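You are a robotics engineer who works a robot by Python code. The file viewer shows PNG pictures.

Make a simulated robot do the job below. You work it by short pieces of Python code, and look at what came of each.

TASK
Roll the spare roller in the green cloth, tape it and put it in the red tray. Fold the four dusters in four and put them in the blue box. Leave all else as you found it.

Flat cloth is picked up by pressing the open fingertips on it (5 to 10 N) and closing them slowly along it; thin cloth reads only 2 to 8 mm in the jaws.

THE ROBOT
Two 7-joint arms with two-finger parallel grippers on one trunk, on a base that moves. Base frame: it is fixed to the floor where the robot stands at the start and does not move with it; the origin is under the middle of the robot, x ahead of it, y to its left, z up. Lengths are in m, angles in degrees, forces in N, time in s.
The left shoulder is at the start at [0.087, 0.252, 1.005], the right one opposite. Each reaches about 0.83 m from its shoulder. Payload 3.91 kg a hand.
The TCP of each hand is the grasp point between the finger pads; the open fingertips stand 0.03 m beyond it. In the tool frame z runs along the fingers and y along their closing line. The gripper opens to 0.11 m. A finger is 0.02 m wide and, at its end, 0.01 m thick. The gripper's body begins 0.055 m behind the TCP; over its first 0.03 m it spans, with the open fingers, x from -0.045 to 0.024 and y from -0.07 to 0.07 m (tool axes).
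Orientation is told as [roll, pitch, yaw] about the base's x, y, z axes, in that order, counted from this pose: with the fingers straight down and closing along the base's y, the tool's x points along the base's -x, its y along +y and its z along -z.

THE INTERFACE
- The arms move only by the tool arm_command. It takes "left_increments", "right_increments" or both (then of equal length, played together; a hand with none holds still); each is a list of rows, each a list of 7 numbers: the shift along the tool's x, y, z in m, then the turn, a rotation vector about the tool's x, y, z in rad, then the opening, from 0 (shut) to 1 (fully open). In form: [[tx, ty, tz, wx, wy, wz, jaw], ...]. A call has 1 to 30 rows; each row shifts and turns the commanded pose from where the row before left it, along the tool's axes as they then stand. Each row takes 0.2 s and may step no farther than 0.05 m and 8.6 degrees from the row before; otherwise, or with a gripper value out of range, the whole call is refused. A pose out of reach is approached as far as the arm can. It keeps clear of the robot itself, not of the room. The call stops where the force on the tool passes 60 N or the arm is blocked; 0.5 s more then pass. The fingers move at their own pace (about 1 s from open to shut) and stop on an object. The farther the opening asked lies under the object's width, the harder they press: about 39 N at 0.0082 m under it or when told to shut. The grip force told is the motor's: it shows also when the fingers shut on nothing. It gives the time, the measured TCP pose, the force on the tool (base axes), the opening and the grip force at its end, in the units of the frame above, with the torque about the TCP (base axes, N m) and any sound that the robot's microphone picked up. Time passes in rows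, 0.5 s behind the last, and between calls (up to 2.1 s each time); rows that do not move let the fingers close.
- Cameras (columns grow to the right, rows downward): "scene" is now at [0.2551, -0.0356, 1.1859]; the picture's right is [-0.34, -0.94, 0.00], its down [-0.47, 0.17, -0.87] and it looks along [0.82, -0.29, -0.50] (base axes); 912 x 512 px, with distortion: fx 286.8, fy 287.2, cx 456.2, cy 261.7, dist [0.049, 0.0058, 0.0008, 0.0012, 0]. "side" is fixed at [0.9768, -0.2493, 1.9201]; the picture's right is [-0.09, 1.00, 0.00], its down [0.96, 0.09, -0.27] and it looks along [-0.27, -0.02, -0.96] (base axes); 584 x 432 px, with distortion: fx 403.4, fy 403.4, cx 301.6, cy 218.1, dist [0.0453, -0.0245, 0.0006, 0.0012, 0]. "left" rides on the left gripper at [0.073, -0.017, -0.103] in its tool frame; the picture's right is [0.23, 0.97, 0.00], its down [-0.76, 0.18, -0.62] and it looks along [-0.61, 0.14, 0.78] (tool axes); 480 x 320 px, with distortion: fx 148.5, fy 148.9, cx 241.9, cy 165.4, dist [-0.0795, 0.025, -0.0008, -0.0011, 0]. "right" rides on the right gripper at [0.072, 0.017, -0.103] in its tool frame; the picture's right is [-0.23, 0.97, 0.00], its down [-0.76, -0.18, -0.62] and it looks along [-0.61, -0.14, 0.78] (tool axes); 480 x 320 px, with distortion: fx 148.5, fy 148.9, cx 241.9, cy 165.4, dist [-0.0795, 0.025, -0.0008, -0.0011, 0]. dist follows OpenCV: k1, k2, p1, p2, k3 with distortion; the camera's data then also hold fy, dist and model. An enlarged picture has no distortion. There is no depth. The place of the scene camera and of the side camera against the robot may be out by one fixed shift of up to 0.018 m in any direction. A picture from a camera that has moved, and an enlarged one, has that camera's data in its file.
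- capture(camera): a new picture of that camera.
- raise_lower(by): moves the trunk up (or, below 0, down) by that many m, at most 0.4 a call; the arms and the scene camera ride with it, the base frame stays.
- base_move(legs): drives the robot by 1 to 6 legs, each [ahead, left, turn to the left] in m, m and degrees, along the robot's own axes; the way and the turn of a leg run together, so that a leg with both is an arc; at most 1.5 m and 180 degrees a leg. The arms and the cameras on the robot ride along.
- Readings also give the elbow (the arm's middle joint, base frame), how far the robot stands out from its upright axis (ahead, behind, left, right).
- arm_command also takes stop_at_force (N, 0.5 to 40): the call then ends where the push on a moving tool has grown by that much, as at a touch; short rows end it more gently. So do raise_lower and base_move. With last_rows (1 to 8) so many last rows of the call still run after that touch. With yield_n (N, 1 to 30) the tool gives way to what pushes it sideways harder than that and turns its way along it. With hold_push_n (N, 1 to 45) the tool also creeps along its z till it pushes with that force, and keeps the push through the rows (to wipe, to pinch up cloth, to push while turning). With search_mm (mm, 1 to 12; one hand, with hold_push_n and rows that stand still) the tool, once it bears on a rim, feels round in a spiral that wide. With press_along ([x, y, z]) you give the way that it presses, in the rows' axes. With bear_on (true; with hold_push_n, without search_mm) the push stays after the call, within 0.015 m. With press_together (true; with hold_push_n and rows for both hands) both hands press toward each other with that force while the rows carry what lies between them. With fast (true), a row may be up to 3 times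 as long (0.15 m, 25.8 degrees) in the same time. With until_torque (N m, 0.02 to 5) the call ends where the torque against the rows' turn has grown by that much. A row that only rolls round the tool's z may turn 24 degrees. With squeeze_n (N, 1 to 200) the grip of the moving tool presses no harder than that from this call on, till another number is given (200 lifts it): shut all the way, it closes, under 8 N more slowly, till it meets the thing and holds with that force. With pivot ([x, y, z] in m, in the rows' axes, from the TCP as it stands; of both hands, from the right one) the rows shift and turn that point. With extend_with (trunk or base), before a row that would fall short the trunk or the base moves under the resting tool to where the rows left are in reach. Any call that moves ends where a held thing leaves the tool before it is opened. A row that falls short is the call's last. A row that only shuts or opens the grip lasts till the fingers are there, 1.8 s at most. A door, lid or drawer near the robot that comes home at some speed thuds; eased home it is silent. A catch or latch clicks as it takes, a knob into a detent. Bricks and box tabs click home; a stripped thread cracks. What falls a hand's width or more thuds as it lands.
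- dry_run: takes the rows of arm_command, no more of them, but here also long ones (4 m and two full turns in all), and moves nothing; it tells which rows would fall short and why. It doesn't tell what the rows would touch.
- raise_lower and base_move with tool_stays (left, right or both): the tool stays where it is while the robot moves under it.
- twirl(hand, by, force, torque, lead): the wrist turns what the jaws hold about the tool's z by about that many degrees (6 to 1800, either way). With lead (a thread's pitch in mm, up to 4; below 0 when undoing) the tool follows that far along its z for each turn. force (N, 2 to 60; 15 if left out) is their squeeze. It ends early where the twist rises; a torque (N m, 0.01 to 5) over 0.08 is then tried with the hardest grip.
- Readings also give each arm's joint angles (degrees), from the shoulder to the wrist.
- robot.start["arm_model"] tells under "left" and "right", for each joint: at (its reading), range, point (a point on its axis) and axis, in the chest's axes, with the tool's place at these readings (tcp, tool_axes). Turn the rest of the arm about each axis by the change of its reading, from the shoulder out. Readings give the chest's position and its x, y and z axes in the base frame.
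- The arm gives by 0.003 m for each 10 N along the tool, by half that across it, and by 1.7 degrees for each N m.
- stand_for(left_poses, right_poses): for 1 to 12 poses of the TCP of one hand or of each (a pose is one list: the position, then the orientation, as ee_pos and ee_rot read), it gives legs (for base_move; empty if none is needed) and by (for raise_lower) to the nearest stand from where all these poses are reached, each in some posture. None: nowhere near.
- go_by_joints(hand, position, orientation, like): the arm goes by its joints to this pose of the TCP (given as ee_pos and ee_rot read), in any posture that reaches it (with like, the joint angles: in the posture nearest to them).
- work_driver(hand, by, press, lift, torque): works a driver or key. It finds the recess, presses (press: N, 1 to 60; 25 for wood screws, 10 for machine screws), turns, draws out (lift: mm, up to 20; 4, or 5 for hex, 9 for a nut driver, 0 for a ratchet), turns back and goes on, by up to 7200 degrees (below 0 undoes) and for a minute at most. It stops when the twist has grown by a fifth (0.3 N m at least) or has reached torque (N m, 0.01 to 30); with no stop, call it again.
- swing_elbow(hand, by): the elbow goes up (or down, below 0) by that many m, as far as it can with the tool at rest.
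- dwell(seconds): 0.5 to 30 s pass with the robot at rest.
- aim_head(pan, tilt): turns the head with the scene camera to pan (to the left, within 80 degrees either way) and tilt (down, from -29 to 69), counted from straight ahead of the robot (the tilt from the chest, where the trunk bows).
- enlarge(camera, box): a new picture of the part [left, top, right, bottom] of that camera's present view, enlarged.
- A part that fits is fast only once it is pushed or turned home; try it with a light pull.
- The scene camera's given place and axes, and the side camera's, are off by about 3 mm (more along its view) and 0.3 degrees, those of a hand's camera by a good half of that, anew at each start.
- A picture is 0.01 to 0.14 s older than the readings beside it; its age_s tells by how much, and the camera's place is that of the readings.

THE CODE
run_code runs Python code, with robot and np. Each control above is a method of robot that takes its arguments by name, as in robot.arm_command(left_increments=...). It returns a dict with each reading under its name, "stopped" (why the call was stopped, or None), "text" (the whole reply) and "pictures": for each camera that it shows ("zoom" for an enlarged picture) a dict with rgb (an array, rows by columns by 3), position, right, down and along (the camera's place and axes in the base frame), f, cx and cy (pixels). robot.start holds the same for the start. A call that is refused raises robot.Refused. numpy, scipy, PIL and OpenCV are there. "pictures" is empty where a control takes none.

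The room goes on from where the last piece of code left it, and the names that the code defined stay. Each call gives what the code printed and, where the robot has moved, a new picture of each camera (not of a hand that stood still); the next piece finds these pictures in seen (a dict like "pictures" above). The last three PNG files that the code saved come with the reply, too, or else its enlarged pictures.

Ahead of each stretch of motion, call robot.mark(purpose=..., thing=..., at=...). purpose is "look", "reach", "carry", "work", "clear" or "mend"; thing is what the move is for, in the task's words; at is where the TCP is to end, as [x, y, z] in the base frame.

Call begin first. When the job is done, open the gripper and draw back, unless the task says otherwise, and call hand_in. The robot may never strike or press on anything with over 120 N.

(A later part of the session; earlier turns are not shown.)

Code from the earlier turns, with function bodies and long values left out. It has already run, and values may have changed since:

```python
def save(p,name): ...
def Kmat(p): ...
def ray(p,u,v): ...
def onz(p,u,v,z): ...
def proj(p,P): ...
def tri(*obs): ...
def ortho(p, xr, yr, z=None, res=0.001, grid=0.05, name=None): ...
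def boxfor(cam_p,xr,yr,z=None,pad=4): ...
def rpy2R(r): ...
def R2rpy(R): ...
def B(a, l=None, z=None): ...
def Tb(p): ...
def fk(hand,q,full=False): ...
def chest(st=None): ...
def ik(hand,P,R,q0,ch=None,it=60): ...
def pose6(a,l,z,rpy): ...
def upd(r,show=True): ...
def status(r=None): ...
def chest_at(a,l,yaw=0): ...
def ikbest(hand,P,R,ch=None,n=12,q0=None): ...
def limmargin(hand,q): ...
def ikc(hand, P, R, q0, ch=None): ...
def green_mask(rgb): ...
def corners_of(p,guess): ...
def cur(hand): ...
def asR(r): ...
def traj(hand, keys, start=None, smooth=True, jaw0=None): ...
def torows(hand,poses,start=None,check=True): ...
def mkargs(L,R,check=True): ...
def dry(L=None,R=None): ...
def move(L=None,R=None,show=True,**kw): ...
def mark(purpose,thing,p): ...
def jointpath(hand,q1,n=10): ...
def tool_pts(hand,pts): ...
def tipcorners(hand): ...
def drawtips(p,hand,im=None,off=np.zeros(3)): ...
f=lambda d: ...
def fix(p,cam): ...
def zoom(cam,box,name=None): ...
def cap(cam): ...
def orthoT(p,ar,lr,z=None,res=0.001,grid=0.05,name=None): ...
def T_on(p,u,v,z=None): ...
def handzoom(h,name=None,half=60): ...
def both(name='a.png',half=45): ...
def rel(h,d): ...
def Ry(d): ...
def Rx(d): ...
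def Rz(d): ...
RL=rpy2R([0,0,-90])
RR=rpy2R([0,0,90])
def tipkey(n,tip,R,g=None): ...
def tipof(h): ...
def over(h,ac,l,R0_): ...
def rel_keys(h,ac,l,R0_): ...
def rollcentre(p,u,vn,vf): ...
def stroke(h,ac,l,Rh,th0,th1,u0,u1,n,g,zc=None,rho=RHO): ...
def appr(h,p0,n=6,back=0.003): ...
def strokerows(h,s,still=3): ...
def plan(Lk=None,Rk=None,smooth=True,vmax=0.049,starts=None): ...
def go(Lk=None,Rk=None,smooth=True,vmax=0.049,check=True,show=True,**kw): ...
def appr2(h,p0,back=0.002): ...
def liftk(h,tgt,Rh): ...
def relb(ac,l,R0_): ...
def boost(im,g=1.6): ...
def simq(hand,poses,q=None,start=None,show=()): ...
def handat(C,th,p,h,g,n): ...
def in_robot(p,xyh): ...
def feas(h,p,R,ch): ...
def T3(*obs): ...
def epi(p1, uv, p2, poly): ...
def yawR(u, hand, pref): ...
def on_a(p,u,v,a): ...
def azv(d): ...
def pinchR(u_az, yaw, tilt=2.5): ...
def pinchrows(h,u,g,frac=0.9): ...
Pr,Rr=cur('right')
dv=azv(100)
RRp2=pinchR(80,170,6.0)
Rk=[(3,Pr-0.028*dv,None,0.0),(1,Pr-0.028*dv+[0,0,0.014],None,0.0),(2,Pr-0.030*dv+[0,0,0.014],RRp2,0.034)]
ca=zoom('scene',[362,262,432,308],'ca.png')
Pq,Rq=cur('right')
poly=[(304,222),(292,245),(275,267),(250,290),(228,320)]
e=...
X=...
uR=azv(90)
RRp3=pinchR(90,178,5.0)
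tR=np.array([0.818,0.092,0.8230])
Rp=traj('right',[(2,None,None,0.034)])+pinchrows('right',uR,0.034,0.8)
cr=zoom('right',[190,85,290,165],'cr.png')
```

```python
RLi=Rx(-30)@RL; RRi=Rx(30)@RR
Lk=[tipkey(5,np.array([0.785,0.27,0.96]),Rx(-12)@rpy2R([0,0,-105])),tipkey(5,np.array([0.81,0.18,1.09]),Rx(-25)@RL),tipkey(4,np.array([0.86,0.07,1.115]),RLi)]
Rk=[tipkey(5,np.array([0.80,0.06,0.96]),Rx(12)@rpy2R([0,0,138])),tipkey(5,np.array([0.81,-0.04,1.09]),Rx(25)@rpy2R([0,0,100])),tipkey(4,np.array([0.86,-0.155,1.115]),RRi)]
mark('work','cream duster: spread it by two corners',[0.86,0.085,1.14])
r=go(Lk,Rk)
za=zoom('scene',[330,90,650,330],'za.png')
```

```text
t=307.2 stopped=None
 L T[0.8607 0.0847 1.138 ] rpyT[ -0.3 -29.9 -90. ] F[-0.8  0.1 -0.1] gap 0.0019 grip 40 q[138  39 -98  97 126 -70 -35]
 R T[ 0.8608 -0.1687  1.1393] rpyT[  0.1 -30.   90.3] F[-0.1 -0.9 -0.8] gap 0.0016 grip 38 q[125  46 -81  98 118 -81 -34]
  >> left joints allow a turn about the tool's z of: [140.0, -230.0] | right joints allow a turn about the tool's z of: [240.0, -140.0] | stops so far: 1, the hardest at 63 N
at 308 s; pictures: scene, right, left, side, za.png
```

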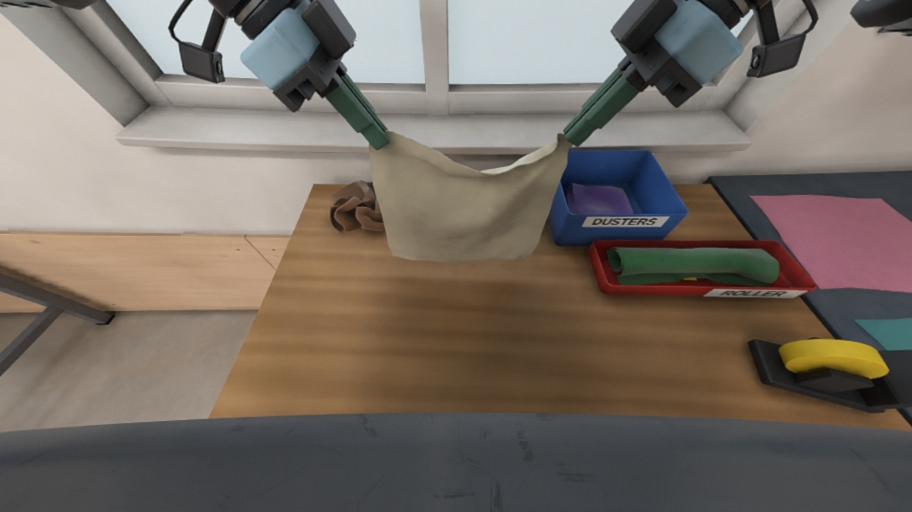

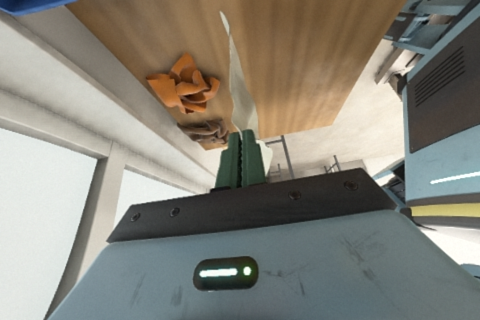

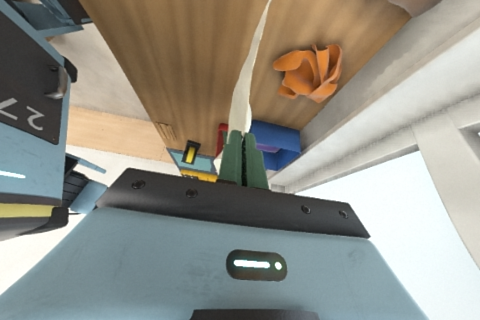

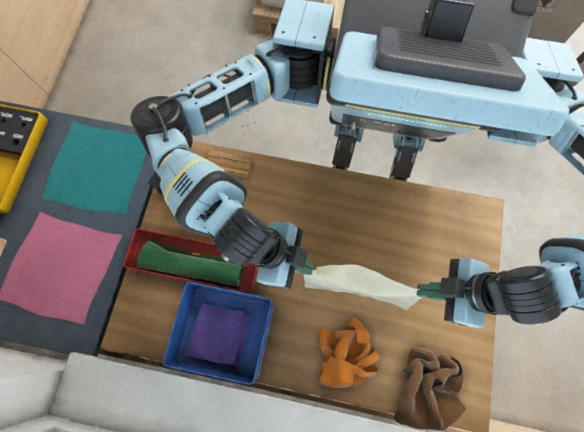

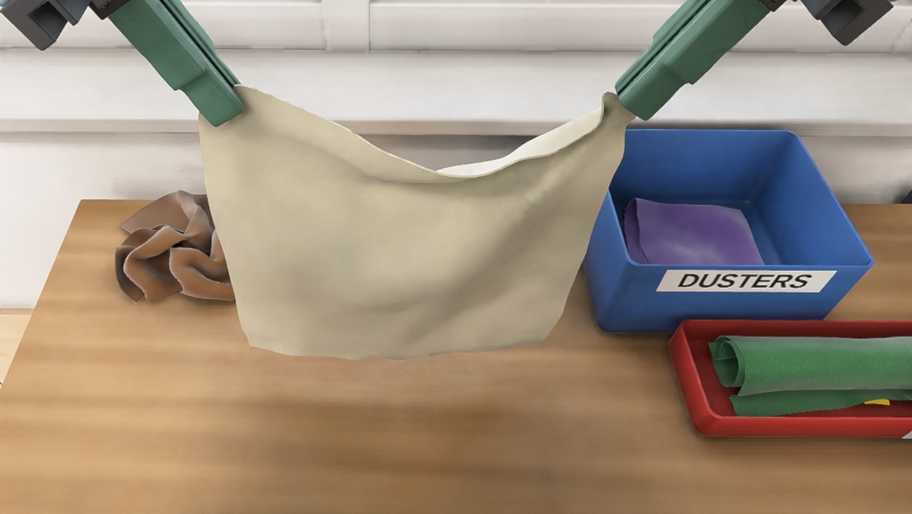

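```python
za=zoom('scene',[330,90,650,330],'za.png')
zs_=zoom('side',[285,240,445,330],'zs.png')
zr=zoom('right',[200,90,290,170],'zr.png')
pl_=cap('left'); pr_=cap('right')
print('BL',T3((za,249,345),(pl_,271,-3)), on_a(za,249,345,0.88))
print('BR',T3((za,546,338),(pr_,219,10)))
print('sag',on_a(za,450,177,0.82))
```

```text
BL (array([0.8702, 0.1032, 0.8687]), [0.0013, 0.0013]) [0.88   0.1081 0.8542]
BR (array([ 0.8707, -0.1657,  0.8729]), [0.0058, 0.0058])
sag [ 0.82   -0.0551  1.0916]
at 309 s; pictures: za.png, zs.png, zr.png
```

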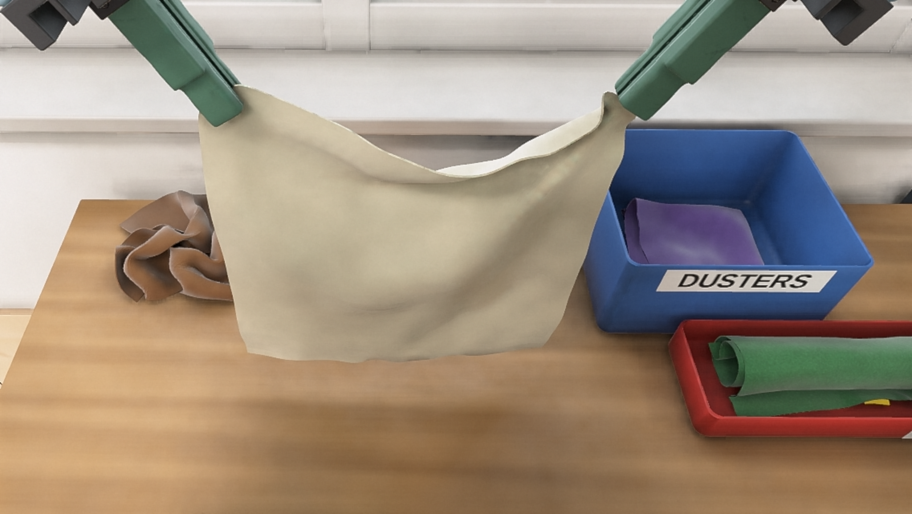

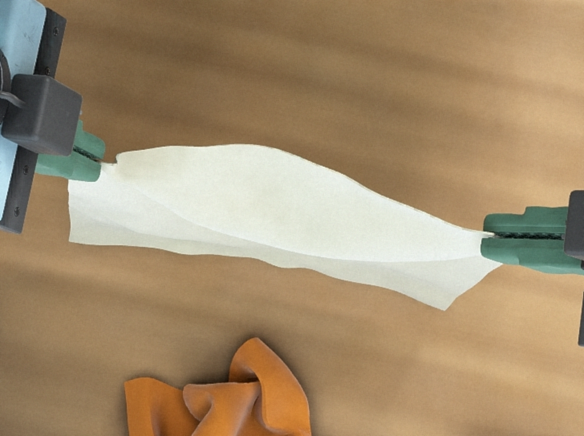

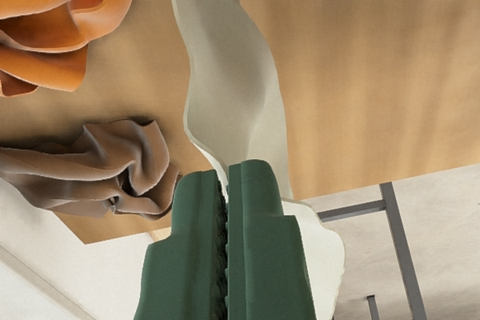

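```python
poly=[(492,235),(440,222),(380,195),(330,168),(270,147),(220,144),(160,148),(118,153),(116,163),(100,163)]
pts=[]
for uv in [(240,85),(300,108),(350,132),(400,160),(445,177),(490,174),(530,158),(570,145),(600,125)]:
    X,e=epi(za,uv,zs_,poly); pts.append(X); print(X,round(float(e),4))
pts.append(T3((za,606,93),(zs_,116,163))[0]); pts.append(tipof('right')); print(pts[-2:],tipof('left'))
pts=np.array(pts); print(np.linalg.norm(np.diff(pts,axis=0),axis=1).sum())
print('BL',T3((za,246,351),(zs_,445,310)),'BR',T3((za,546,346),(zs_,70,241)))
```

```text
[0.8587 0.0615 1.1225] 0.0002
[0.8536 0.0291 1.1119] 0.0001
[0.8446 0.001  1.1029] 0.0001
[ 0.8341 -0.0275  1.0921] 0.0002
[ 0.8289 -0.0534  1.0846] 0.0001
[ 0.8318 -0.0794  1.0846] 0.0
[ 0.8383 -0.1019  1.0908] 0.0002
[ 0.8459 -0.1255  1.0942] 0.0
[ 0.858  -0.1438  1.0991] 0.0
[array([ 0.86  , -0.1414,  1.118 ]), array([ 0.8607, -0.1537,  1.1133])] [0.8606 0.0697 1.112 ]
0.25527001438353464
BL (array([0.8746, 0.1097, 0.8519]), [0.0009, 0.0009]) BR (array([ 0.8798, -0.1632,  0.8568]), [0.0029, 0.0029])
at 309 s; pictures: none, as the robot has not moved
```

```python
path=[(2,0.858,1.11),(2,0.845,1.076),(4,0.765,0.99),(5,0.67,0.907)]
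Lk=[tipkey(n,np.array([a_,0.082,z_]),RLi) for n,a_,z_ in path]
Rk=[tipkey(n,np.array([a_,-0.170,z_+0.008]),RRi) for n,a_,z_ in path]
mark('work','cream duster: first fold',[0.67,0.097,0.933])
r=go(Lk,Rk)
za=zoom('scene',[340,230,640,410],'za.png')
zs_=zoom('side',[270,180,450,320],'zs.png')
```

```text
t=311.8 stopped=None
 L T[0.6702 0.0965 0.9332] rpyT[ -0.2 -29.9 -90. ] F[-0.9 -0.7  0.1] gap 0.0019 grip 38 q[ 126   52 -117  142   80  -44   -1]
 R T[ 0.671  -0.1854  0.9406] rpyT[ -0.1 -29.8  89.9] F[ 0.  -0.6 -0.4] gap 0.0016 grip 39 q[105  69 -94 144  86 -57 -17]
  >> left joints allow a turn about the tool's z of: [180.0, -170.0] | right joints allow a turn about the tool's z of: [190.0, -150.0] | stops so far: 1, the hardest at 63 N
at 312 s; pictures: scene, right, left, side, za.png, zs.png
```

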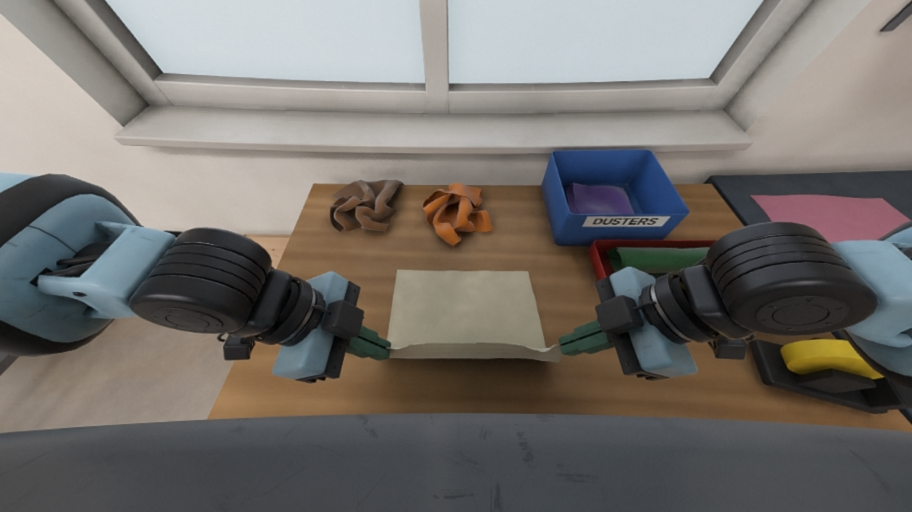

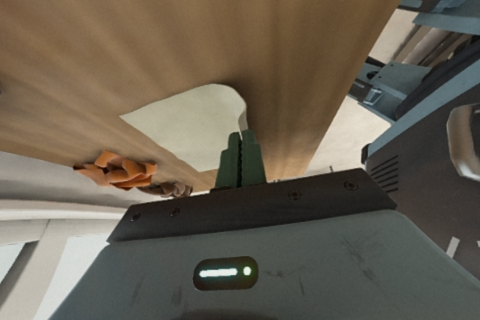

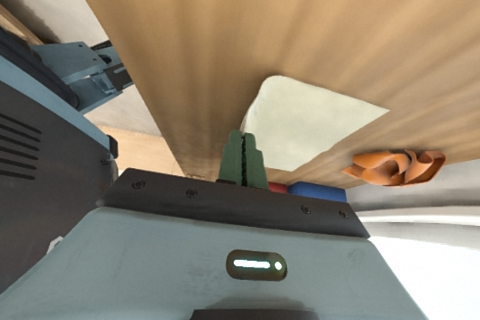

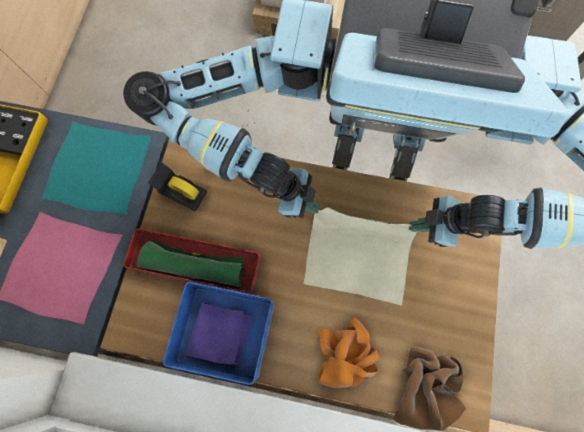

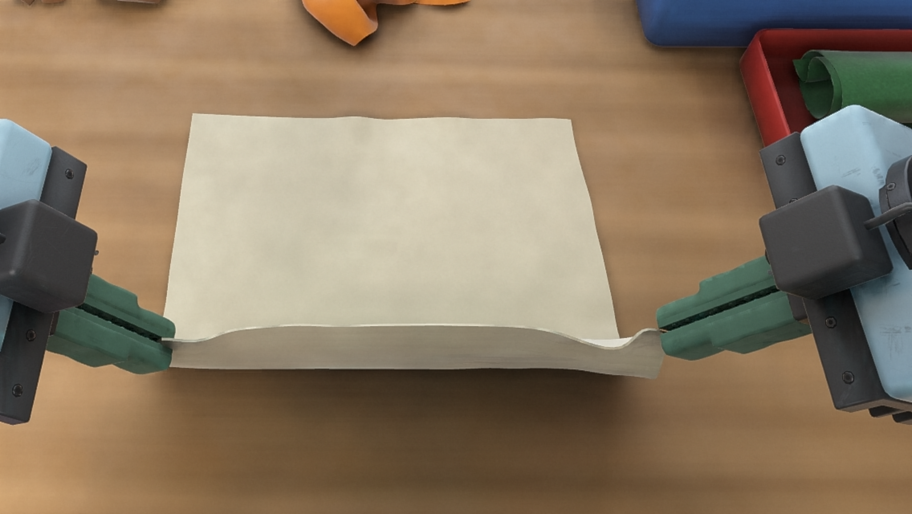

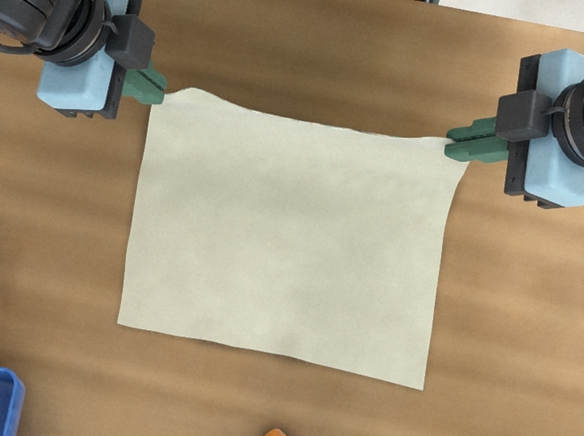

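```python
print('L',T3((za,193,114),(zs_,423,390)),'R',T3((za,570,119),(zs_,117,323)))
print(T_on(za,166,318,0.822),T_on(za,612,300,0.822))
```

```text
L (array([0.8611, 0.1023, 0.8184]), [0.0002, 0.0002]) R (array([ 0.8576, -0.1665,  0.8202]), [0.0001, 0.0001])
[0.7103 0.0991 0.822 ] [ 0.7237 -0.1737  0.822 ]
at 312 s; pictures: none, as the robot has not moved
```

```python
RL2=Rx(-22)@RL; RR2=Rx(22)@RR
Lk=[tipkey(3,np.array([0.738,0.084,0.917]),RLi),tipkey(3,np.array([0.802,0.086,0.886]),RL2),tipkey(2,np.array([0.830,0.087,0.853]),RL2),tipkey(2,np.array([0.838,0.087,0.834]),RL2)]
Rk=[tipkey(3,np.array([0.741,-0.168,0.925]),RRi),tipkey(3,np.array([0.807,-0.165,0.891]),RR2),tipkey(2,np.array([0.837,-0.164,0.855]),RR2),tipkey(2,np.array([0.845,-0.164,0.834]),RR2)]
mark('work','cream duster: first fold',[0.838,0.098,0.862])
r=go(Lk,Rk)
za=zoom('scene',[370,225,610,365],'za.png')
zs_=zoom('side',[270,205,440,330],'zs.png')
```

```text
t=314.9 stopped=None
 L T[0.8386 0.0982 0.8618] rpyT[  0.  -22.3 -90.1] F[-0.7 -1.4  1. ] gap 0.0019 grip 39 q[ 117   37 -115  103   99  -46  -31]
 R T[ 0.8442 -0.1741  0.8632] rpyT[ -0.  -22.2  90. ] F[-0.1  0.2 -0.3] gap 0.0016 grip 39 q[103  46 -97 104  92 -59 -35]
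  >> left joints allow a turn about the tool's z of: [140.0, -220.0] | right joints allow a turn about the tool's z of: [200.0, -130.0] | stops so far: 1, the hardest at 63 N
at 315 s; pictures: scene, right, left, side, za.png, zs.png
```

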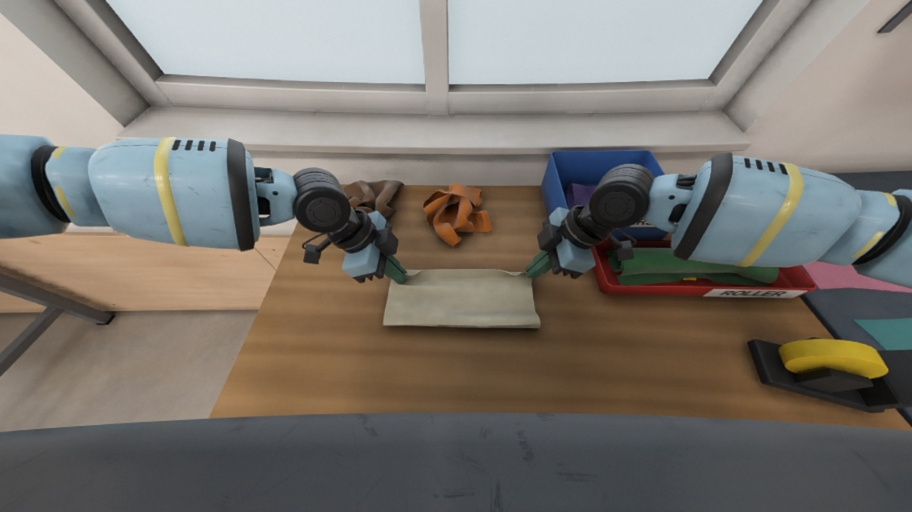

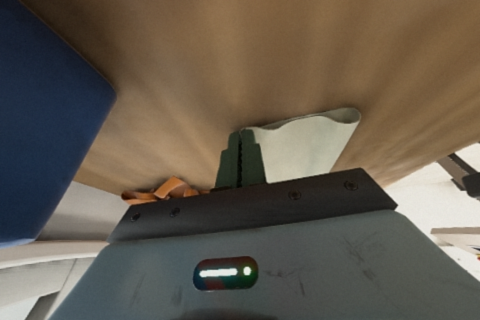

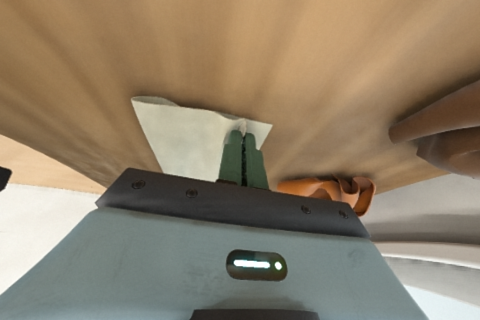

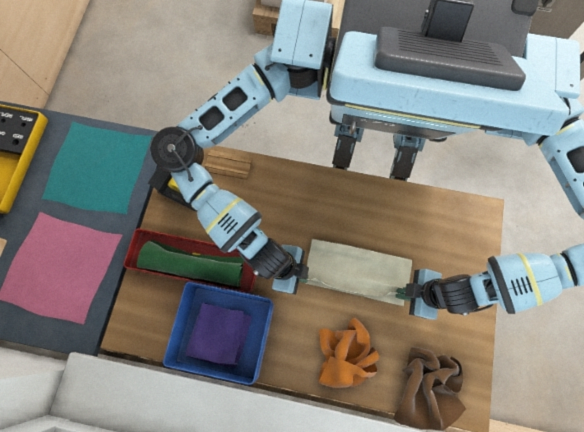

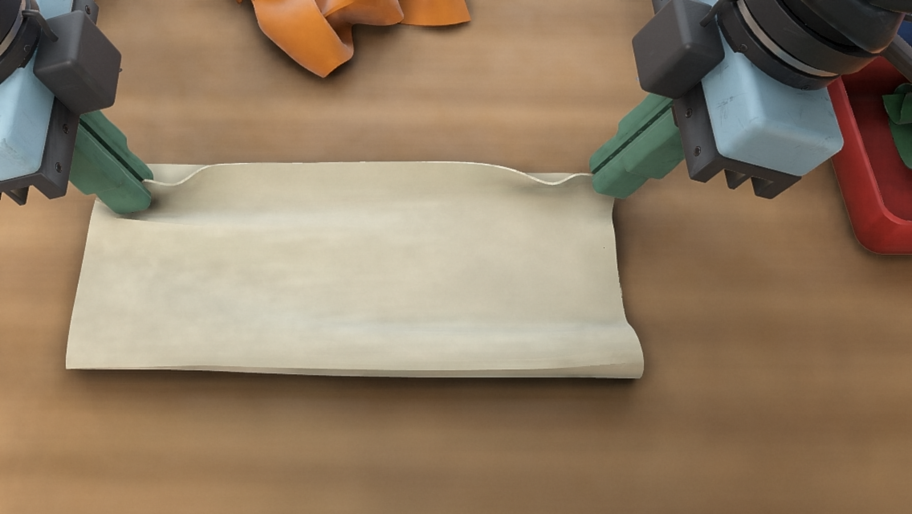

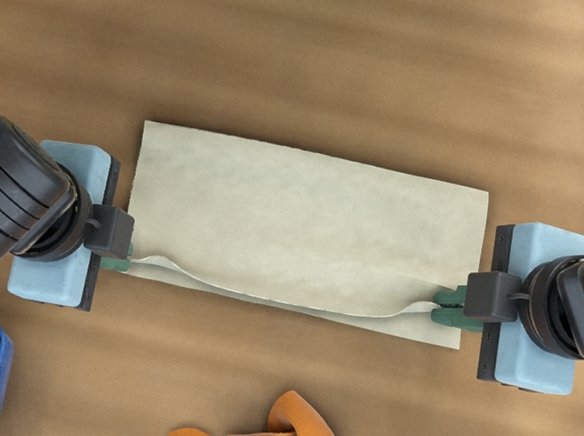

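```python
Pl,Rl=cur('left'); Pr,Rr=cur('right')
Rc=Ry(-4)@Rx(-10)@RL
Lk=[(2,Pl+[0.008,0,0.002],None,0.03),(2,Pl+[0.016,0.008,0.04],None,0.036),(7,np.array([0.742,-0.118,0.905]),Rc,0.036)]
Rk=[(2,Pr+[0.004,0,0.002],None,0.03),(2,Pr+[0.004,-0.01,0.045],None,0.04),(7,np.array([0.785,-0.30,1.03]),Rx(60)@RR,0.055)]
mark('reach','cream duster: crease',[0.742,-0.118,0.905])
r=go(Lk,Rk)
za=zoom('scene',[370,225,610,365],'za.png')
zl=zoom('left',[150,70,330,190],'zl.png')
zs_=zoom('side',[280,220,440,330],'zs.png')
```

```text
t=318.8 stopped=None
 L T[ 0.7423 -0.1179  0.9042] rpyT[  4.4  -9.9 -90.6] F[-0.3  0.1  0.2] gap 0.0358 grip 0 q[ 126   -2 -113  102   90  -56   12]
 R T[ 0.785  -0.3002  1.0301] rpyT[ -0.5 -59.7  90.5] F[-0.2 -2.  -0.8] gap 0.0547 grip 0 q[ 97  81 -77 110 143 -63 -77]
  >> left joints allow a turn about the tool's z of: [180.0, -160.0] | right joints allow a turn about the tool's z of: [250.0, -100.0] | stops so far: 1, the hardest at 63 N
at 319 s; pictures: scene, right, left, side, za.png, zl.png, zs.png
```

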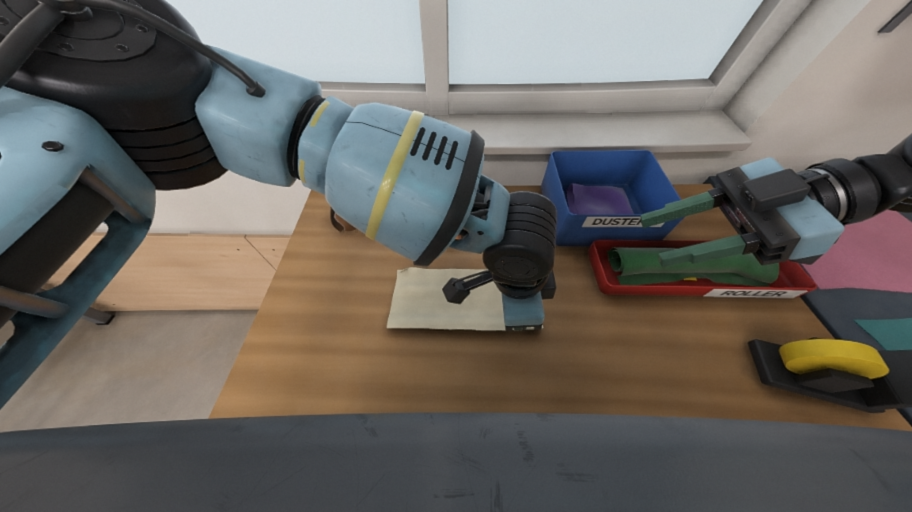

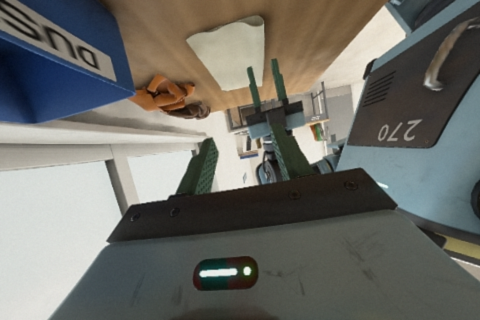

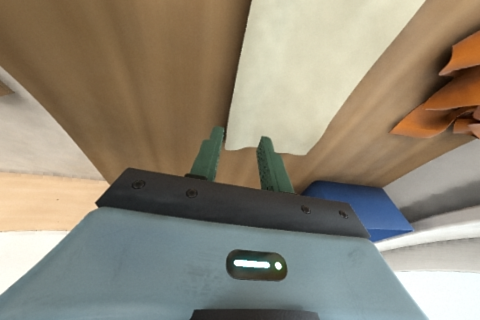

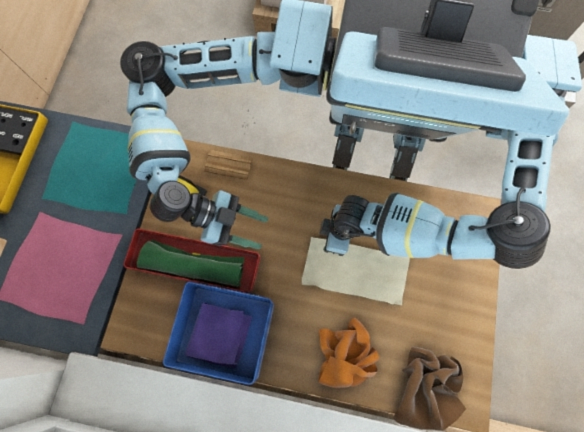

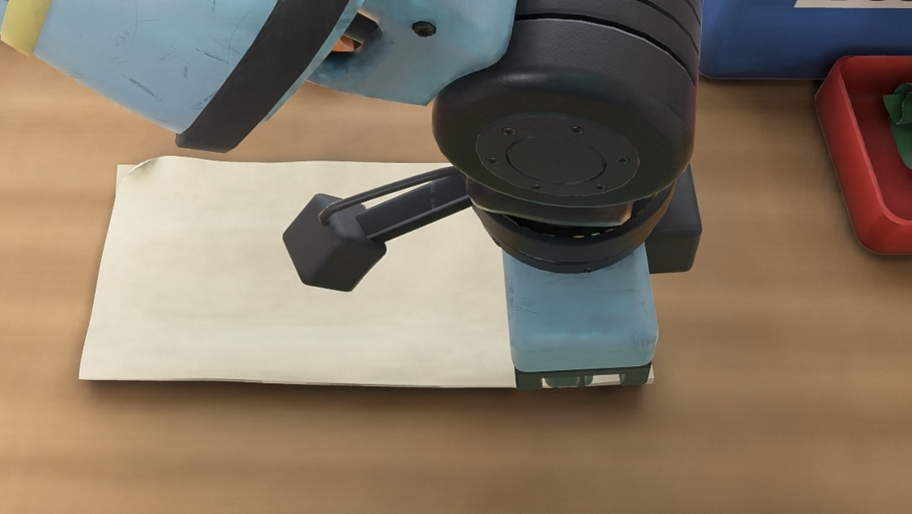

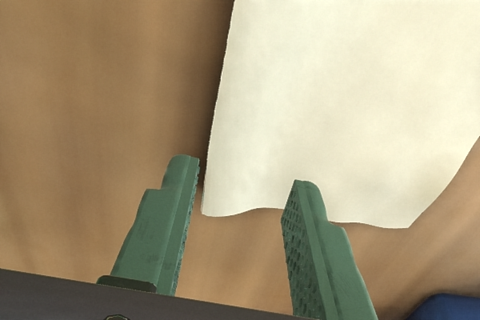

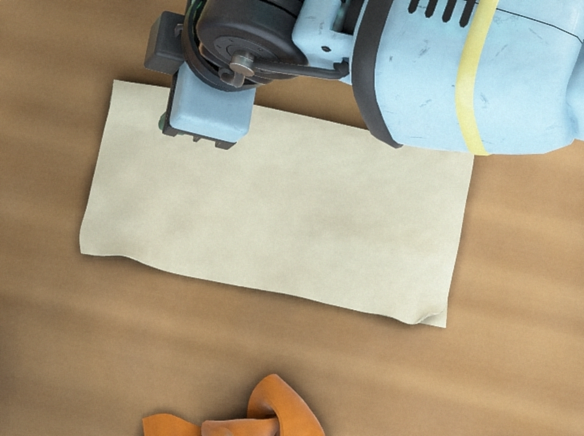

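```python
for uv in [(222,70),(213,120),(207,160),(202,212)]: print(T_on(zl,*uv,0.829))
print(T_on(za,500,386,0.828),T_on(zs_,113,80,0.83))
```

```text
[ 0.73  -0.097  0.829]
[ 0.7301 -0.1203  0.829 ]
[ 0.7307 -0.1427  0.829 ]
[ 0.7334 -0.1788  0.829 ]
[ 0.7285 -0.0998  0.828 ] [ 0.7293 -0.1719  0.83  ]
at 319 s; pictures: none, as the robot has not moved
```

```python
tip=np.array([0.740,-0.132,0.8255])
mark('reach','cream duster: crease',tip-0.03*Rc[:,2])
r=go([tipkey(2,tip+[-0.001,0.002,0.018],Rc,0.036),tipkey(2,tip,Rc,0.036)],None)
r=move(traj('left',[(1,None,None,0.036)])+pinchrows('left',azv(0),0.036,0.8),None,hold_push_n=5)
zl=zoom('left',[170,60,310,180],'zl.png')
zr=zoom('right',[160,0,300,100],'zr.png')
```

```text
t=320.0 stopped=None
 L T[ 0.7376 -0.1266  0.8552] rpyT[  3.9  -9.9 -90.5] F[-0.2  0.   0.1] gap 0.0358 grip 0 q[ 120   -5 -116   98   86  -54   14]
 R T[ 0.7848 -0.3004  1.0301] rpyT[ -0.5 -59.7  90.5] F[-0.3 -1.9 -0.9] gap 0.0547 grip 0 q[ 97  81 -77 111 143 -63 -77]
  >> left joints allow a turn about the tool's z of: [180.0, -160.0] | stops so far: 1, the hardest at 63 N
t=321.8 stopped=None
 L T[ 0.7513 -0.1279  0.8542] rpyT[  4.  -10.  -90.7] F[-1.7  0.7  4.8] gap 0.0022 grip 40 q[ 119   -5 -116   95   87  -54   11]
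 R T[ 0.7845 -0.3003  1.0301] rpyT[ -0.5 -59.7  90.5] F[-0.4 -1.9 -0.7] gap 0.0547 grip 0 q[ 97  81 -77 110 143 -63 -77]
  >> left joints allow a turn about the tool's z of: [180.0, -160.0] | stops so far: 1, the hardest at 63 N
at 322 s; pictures: scene, left, side, zl.png, zr.png
```

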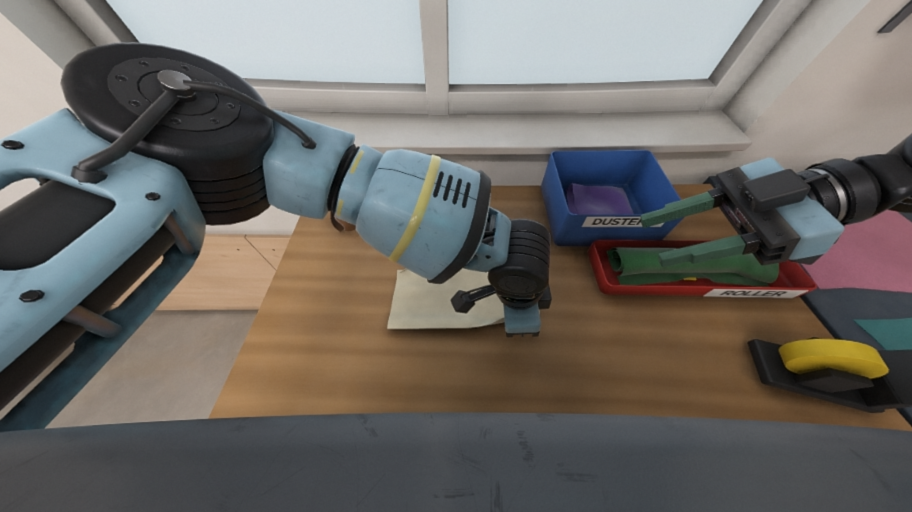

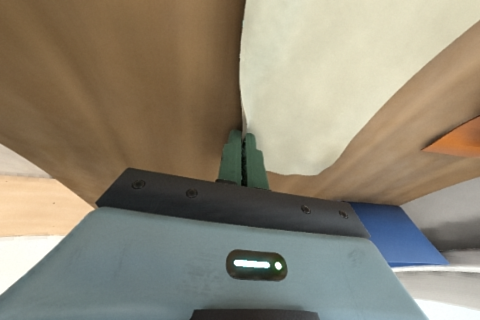

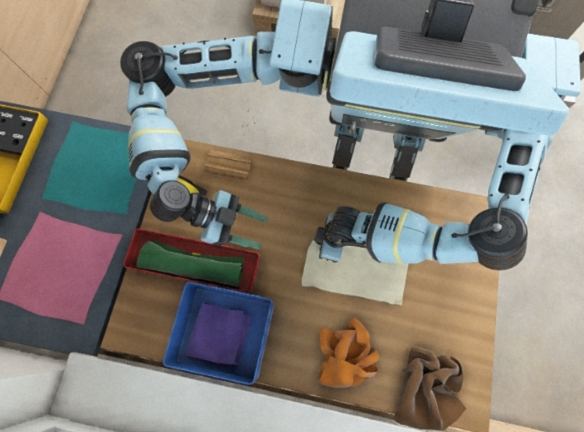

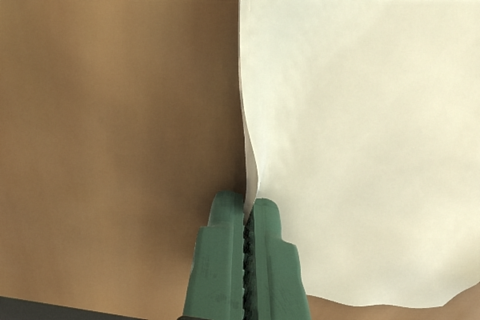

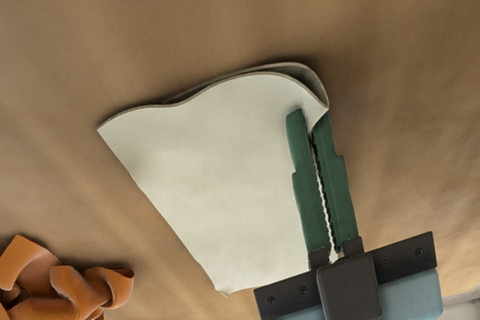

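```python
Rh=Rx(-30)@RL
tip=np.array([0.785,-0.105,1.0])
mark('work','cream duster: lift its end for the second fold',tip-0.03*Rh[:,2])
r=go([tipkey(3,np.array([0.76,-0.128,0.89]),Rx(-15)@RL,0.0),tipkey(4,tip,Rh,0.0)],None)
za=zoom('scene',[490,215,600,305],'za.png')
zr=zoom('right',[205,55,285,155],'zr.png')
zs_=zoom('side',[295,228,351,270],'zs.png')
```

```text
t=323.7 stopped=None
 L T[ 0.7862 -0.0893  1.0244] rpyT[  0.  -30.  -89.9] F[-0.6 -0.1  0.1] gap 0.0022 grip 39 q[126  17 -99 106 102 -52  -5]
 R T[ 0.7846 -0.3005  1.03  ] rpyT[ -0.5 -59.7  90.5] F[-0.2 -1.7 -0.8] gap 0.0547 grip 0 q[ 97  81 -77 111 143 -63 -76]
  >> left joints allow a turn about the tool's z of: [160.0, -210.0] | stops so far: 1, the hardest at 63 N
at 325 s; pictures: scene, left, side, za.png, zr.png, zs.png
```

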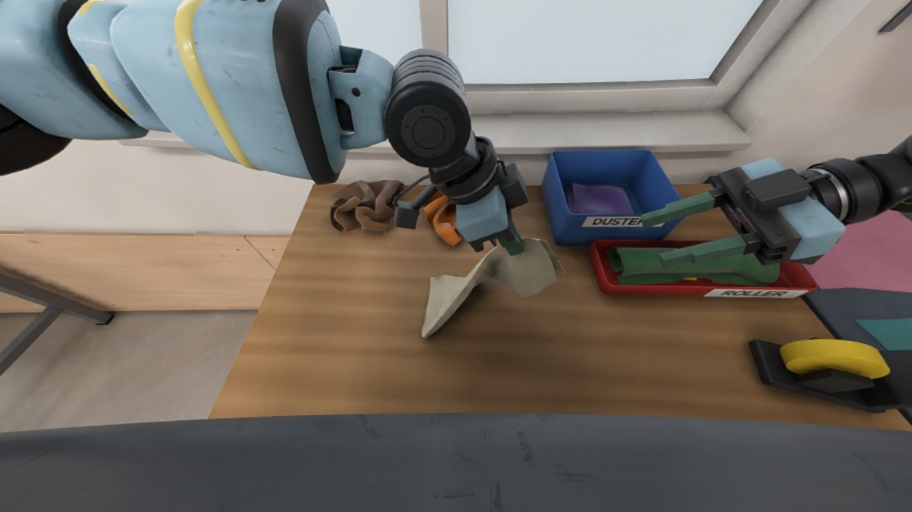

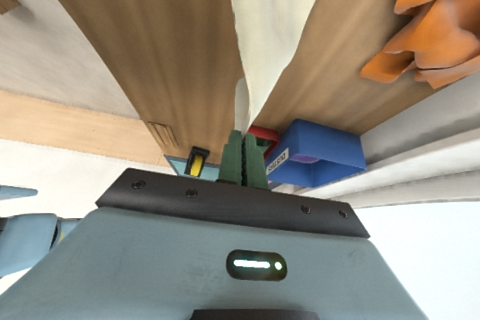

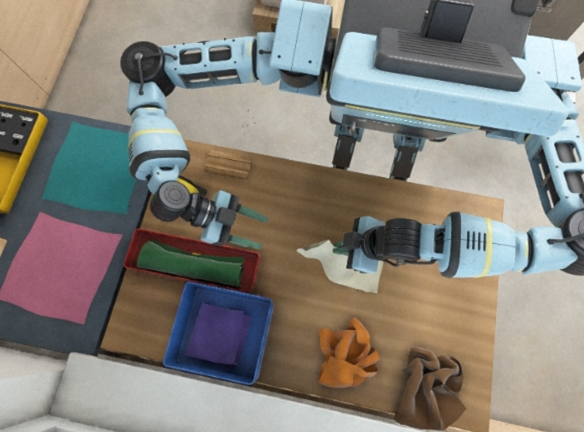

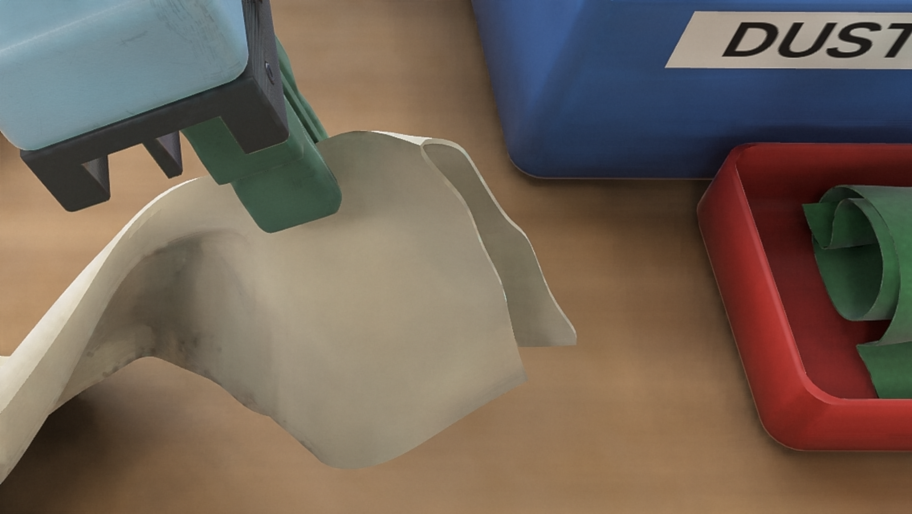

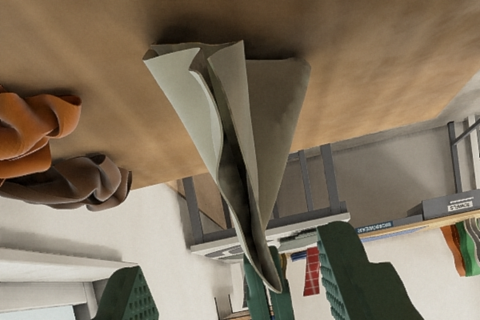

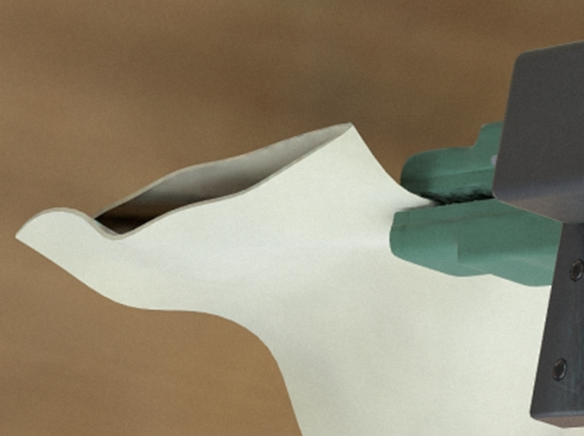

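```python
Pk,e=T3((za,424,143),(zs_,352,125),(zr,279,292)); print('crease end',Pk,e)
Pf,e=T3((za,576,344),(zs_,16,237),(zr,189,70)); print('far corner',Pf,e)
Pn,e=T3((za,525,381),(zr,243,40)); print('near corner',Pn,e,proj(zs_,B(Pn)))
polyN=[(352,125),(300,138),(240,157),(180,172),(130,198),(95,218)]
polyF=[(352,125),(300,158),(245,190),(180,210),(115,237),(70,209),(40,213),(16,237)]
for uv in [(450,185),(472,220),(500,285),(515,335)]: print('N',epi(za,uv,zs_,polyN))
for uv in [(465,152),(495,200),(528,240),(550,290)]: print('F',epi(za,uv,zs_,polyF))
```

```text
crease end [ 0.7722 -0.1263  1.026 ] [0.0008, 0.0017, 0.0012]
far corner [ 0.7914 -0.1992  0.9141] [0.0023, 0.0005, 0.0022]
near corner [ 0.7726 -0.1859  0.9063] [0.0074, 0.0074] [[ 82.5767 180.1984]]
N (array([ 0.7755, -0.1383,  1.0055]), np.float64(0.0))
N (array([ 0.7773, -0.1481,  0.9891]), np.float64(0.0))
N (array([ 0.7786, -0.1636,  0.9589]), np.float64(0.0))
N (array([ 0.7826, -0.1767,  0.9285]), np.float64(0.0))
F (array([ 0.7865, -0.1441,  1.0044]), np.float64(0.0))
F (array([ 0.7899, -0.1583,  0.9809]), np.float64(0.0))
F (array([ 0.7947, -0.1746,  0.9569]), np.float64(0.0))
F (array([ 0.7885, -0.1836,  0.9422]), np.float64(0.0))
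at 325 s; pictures: none, as the robot has not moved
```

```python
Rg=Rx(62)@RR
tip=np.array([0.786,-0.1425,0.949])
P=tip-0.03*Rg[:,2]
mark('reach','cream duster: both layers of its end',P)
r=go(None,[(2,P-0.07*Rg[:,2],Rg,0.055),(3,P,Rg,0.05)])
za=zoom('scene',[490,215,610,315],'za.png')
zr=zoom('right',[180,70,300,190],'zr.png')
```

```text
t=327.1 stopped=None
 L T[ 0.7863 -0.0897  1.0241] rpyT[  0.  -29.9 -89.9] F[-0.9  0.1 -0.1] gap 0.0022 grip 39 q[126  17 -99 106 102 -52  -5]
 R T[ 0.7857 -0.1682  0.9637] rpyT[  0.8 -62.   89.2] F[-0.3 -1.9 -0.6] gap 0.0518 grip 0 q[ 92  65 -83 117 131 -41 -67]
  >> right joints allow a turn about the tool's z of: [260.0, -110.0] | stops so far: 1, the hardest at 63 N
at 327 s; pictures: scene, right, side, za.png, zr.png
```

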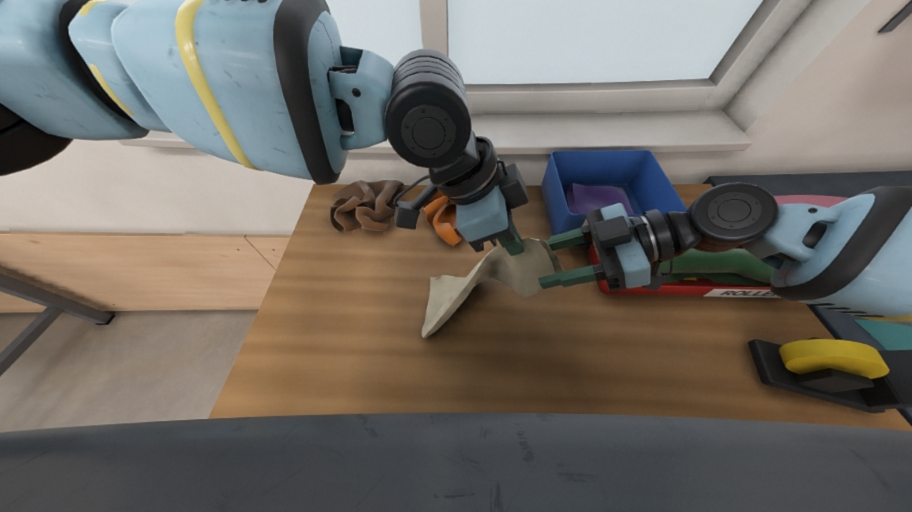

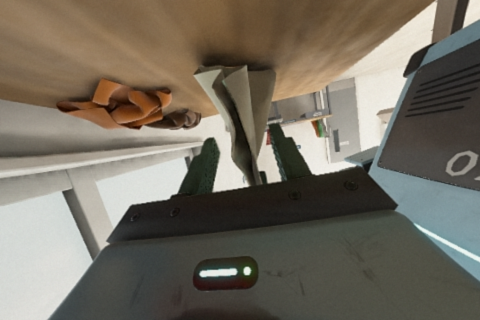

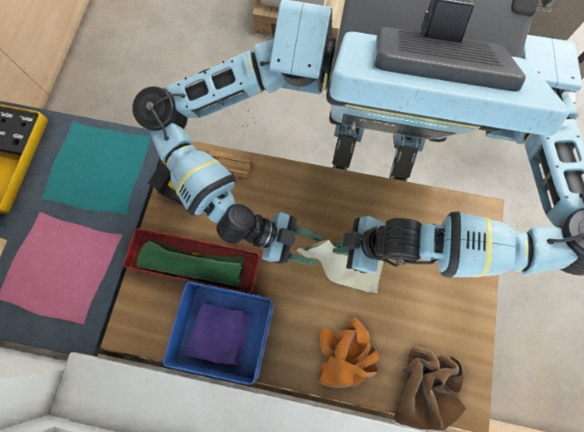

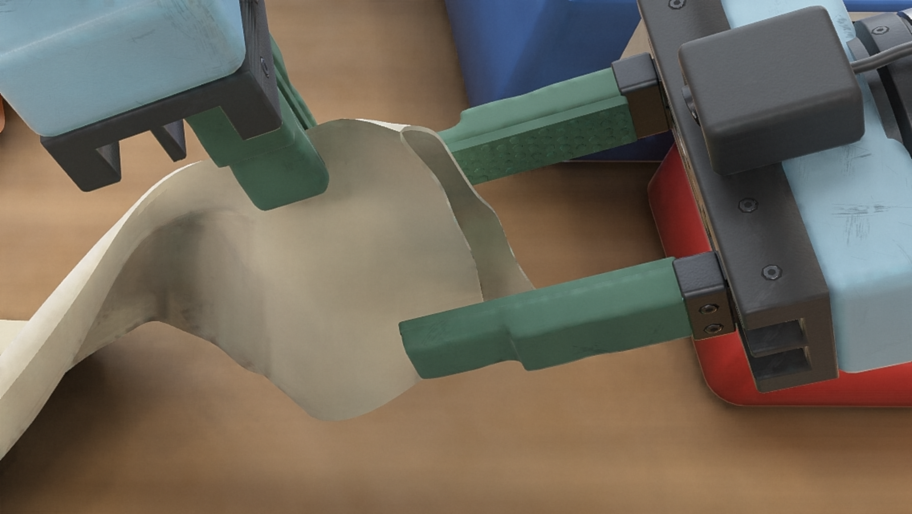

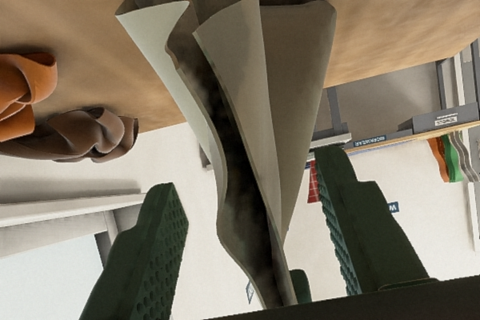

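```python
r=go(None,[(1,None,None,0.02),(1,None,None,0.0)])
bs=zoom('side',[385,338,485,432],'bs.png')
ba=zoom('scene',[322,172,412,240],'ba.png')
os_=zoom('side',[305,310,395,395],'os.png')
```

```text
t=332.9 stopped=None
 L T[ 0.7863 -0.0897  1.0241] rpyT[  0.  -29.9 -89.9] F[-0.9  0.2 -0.3] gap 0.0022 grip 39 q[126  17 -99 106 102 -52  -5]
 R T[ 0.7858 -0.1682  0.9638] rpyT[  0.8 -62.   89.3] F[-0.4 -2.  -0.7] gap 0.0029 grip 15 q[ 92  65 -83 117 131 -41 -67]
  >> left_mean force: [-0.91, 0.04, -0.22] | right_mean force: [-0.44, -2.0, -0.64] | right joints allow a turn about the tool's z of: [260.0, -110.0] | stops so far: 1, the hardest at 63 N
at 333 s; pictures: scene, right, side, bs.png, ba.png, os.png
```

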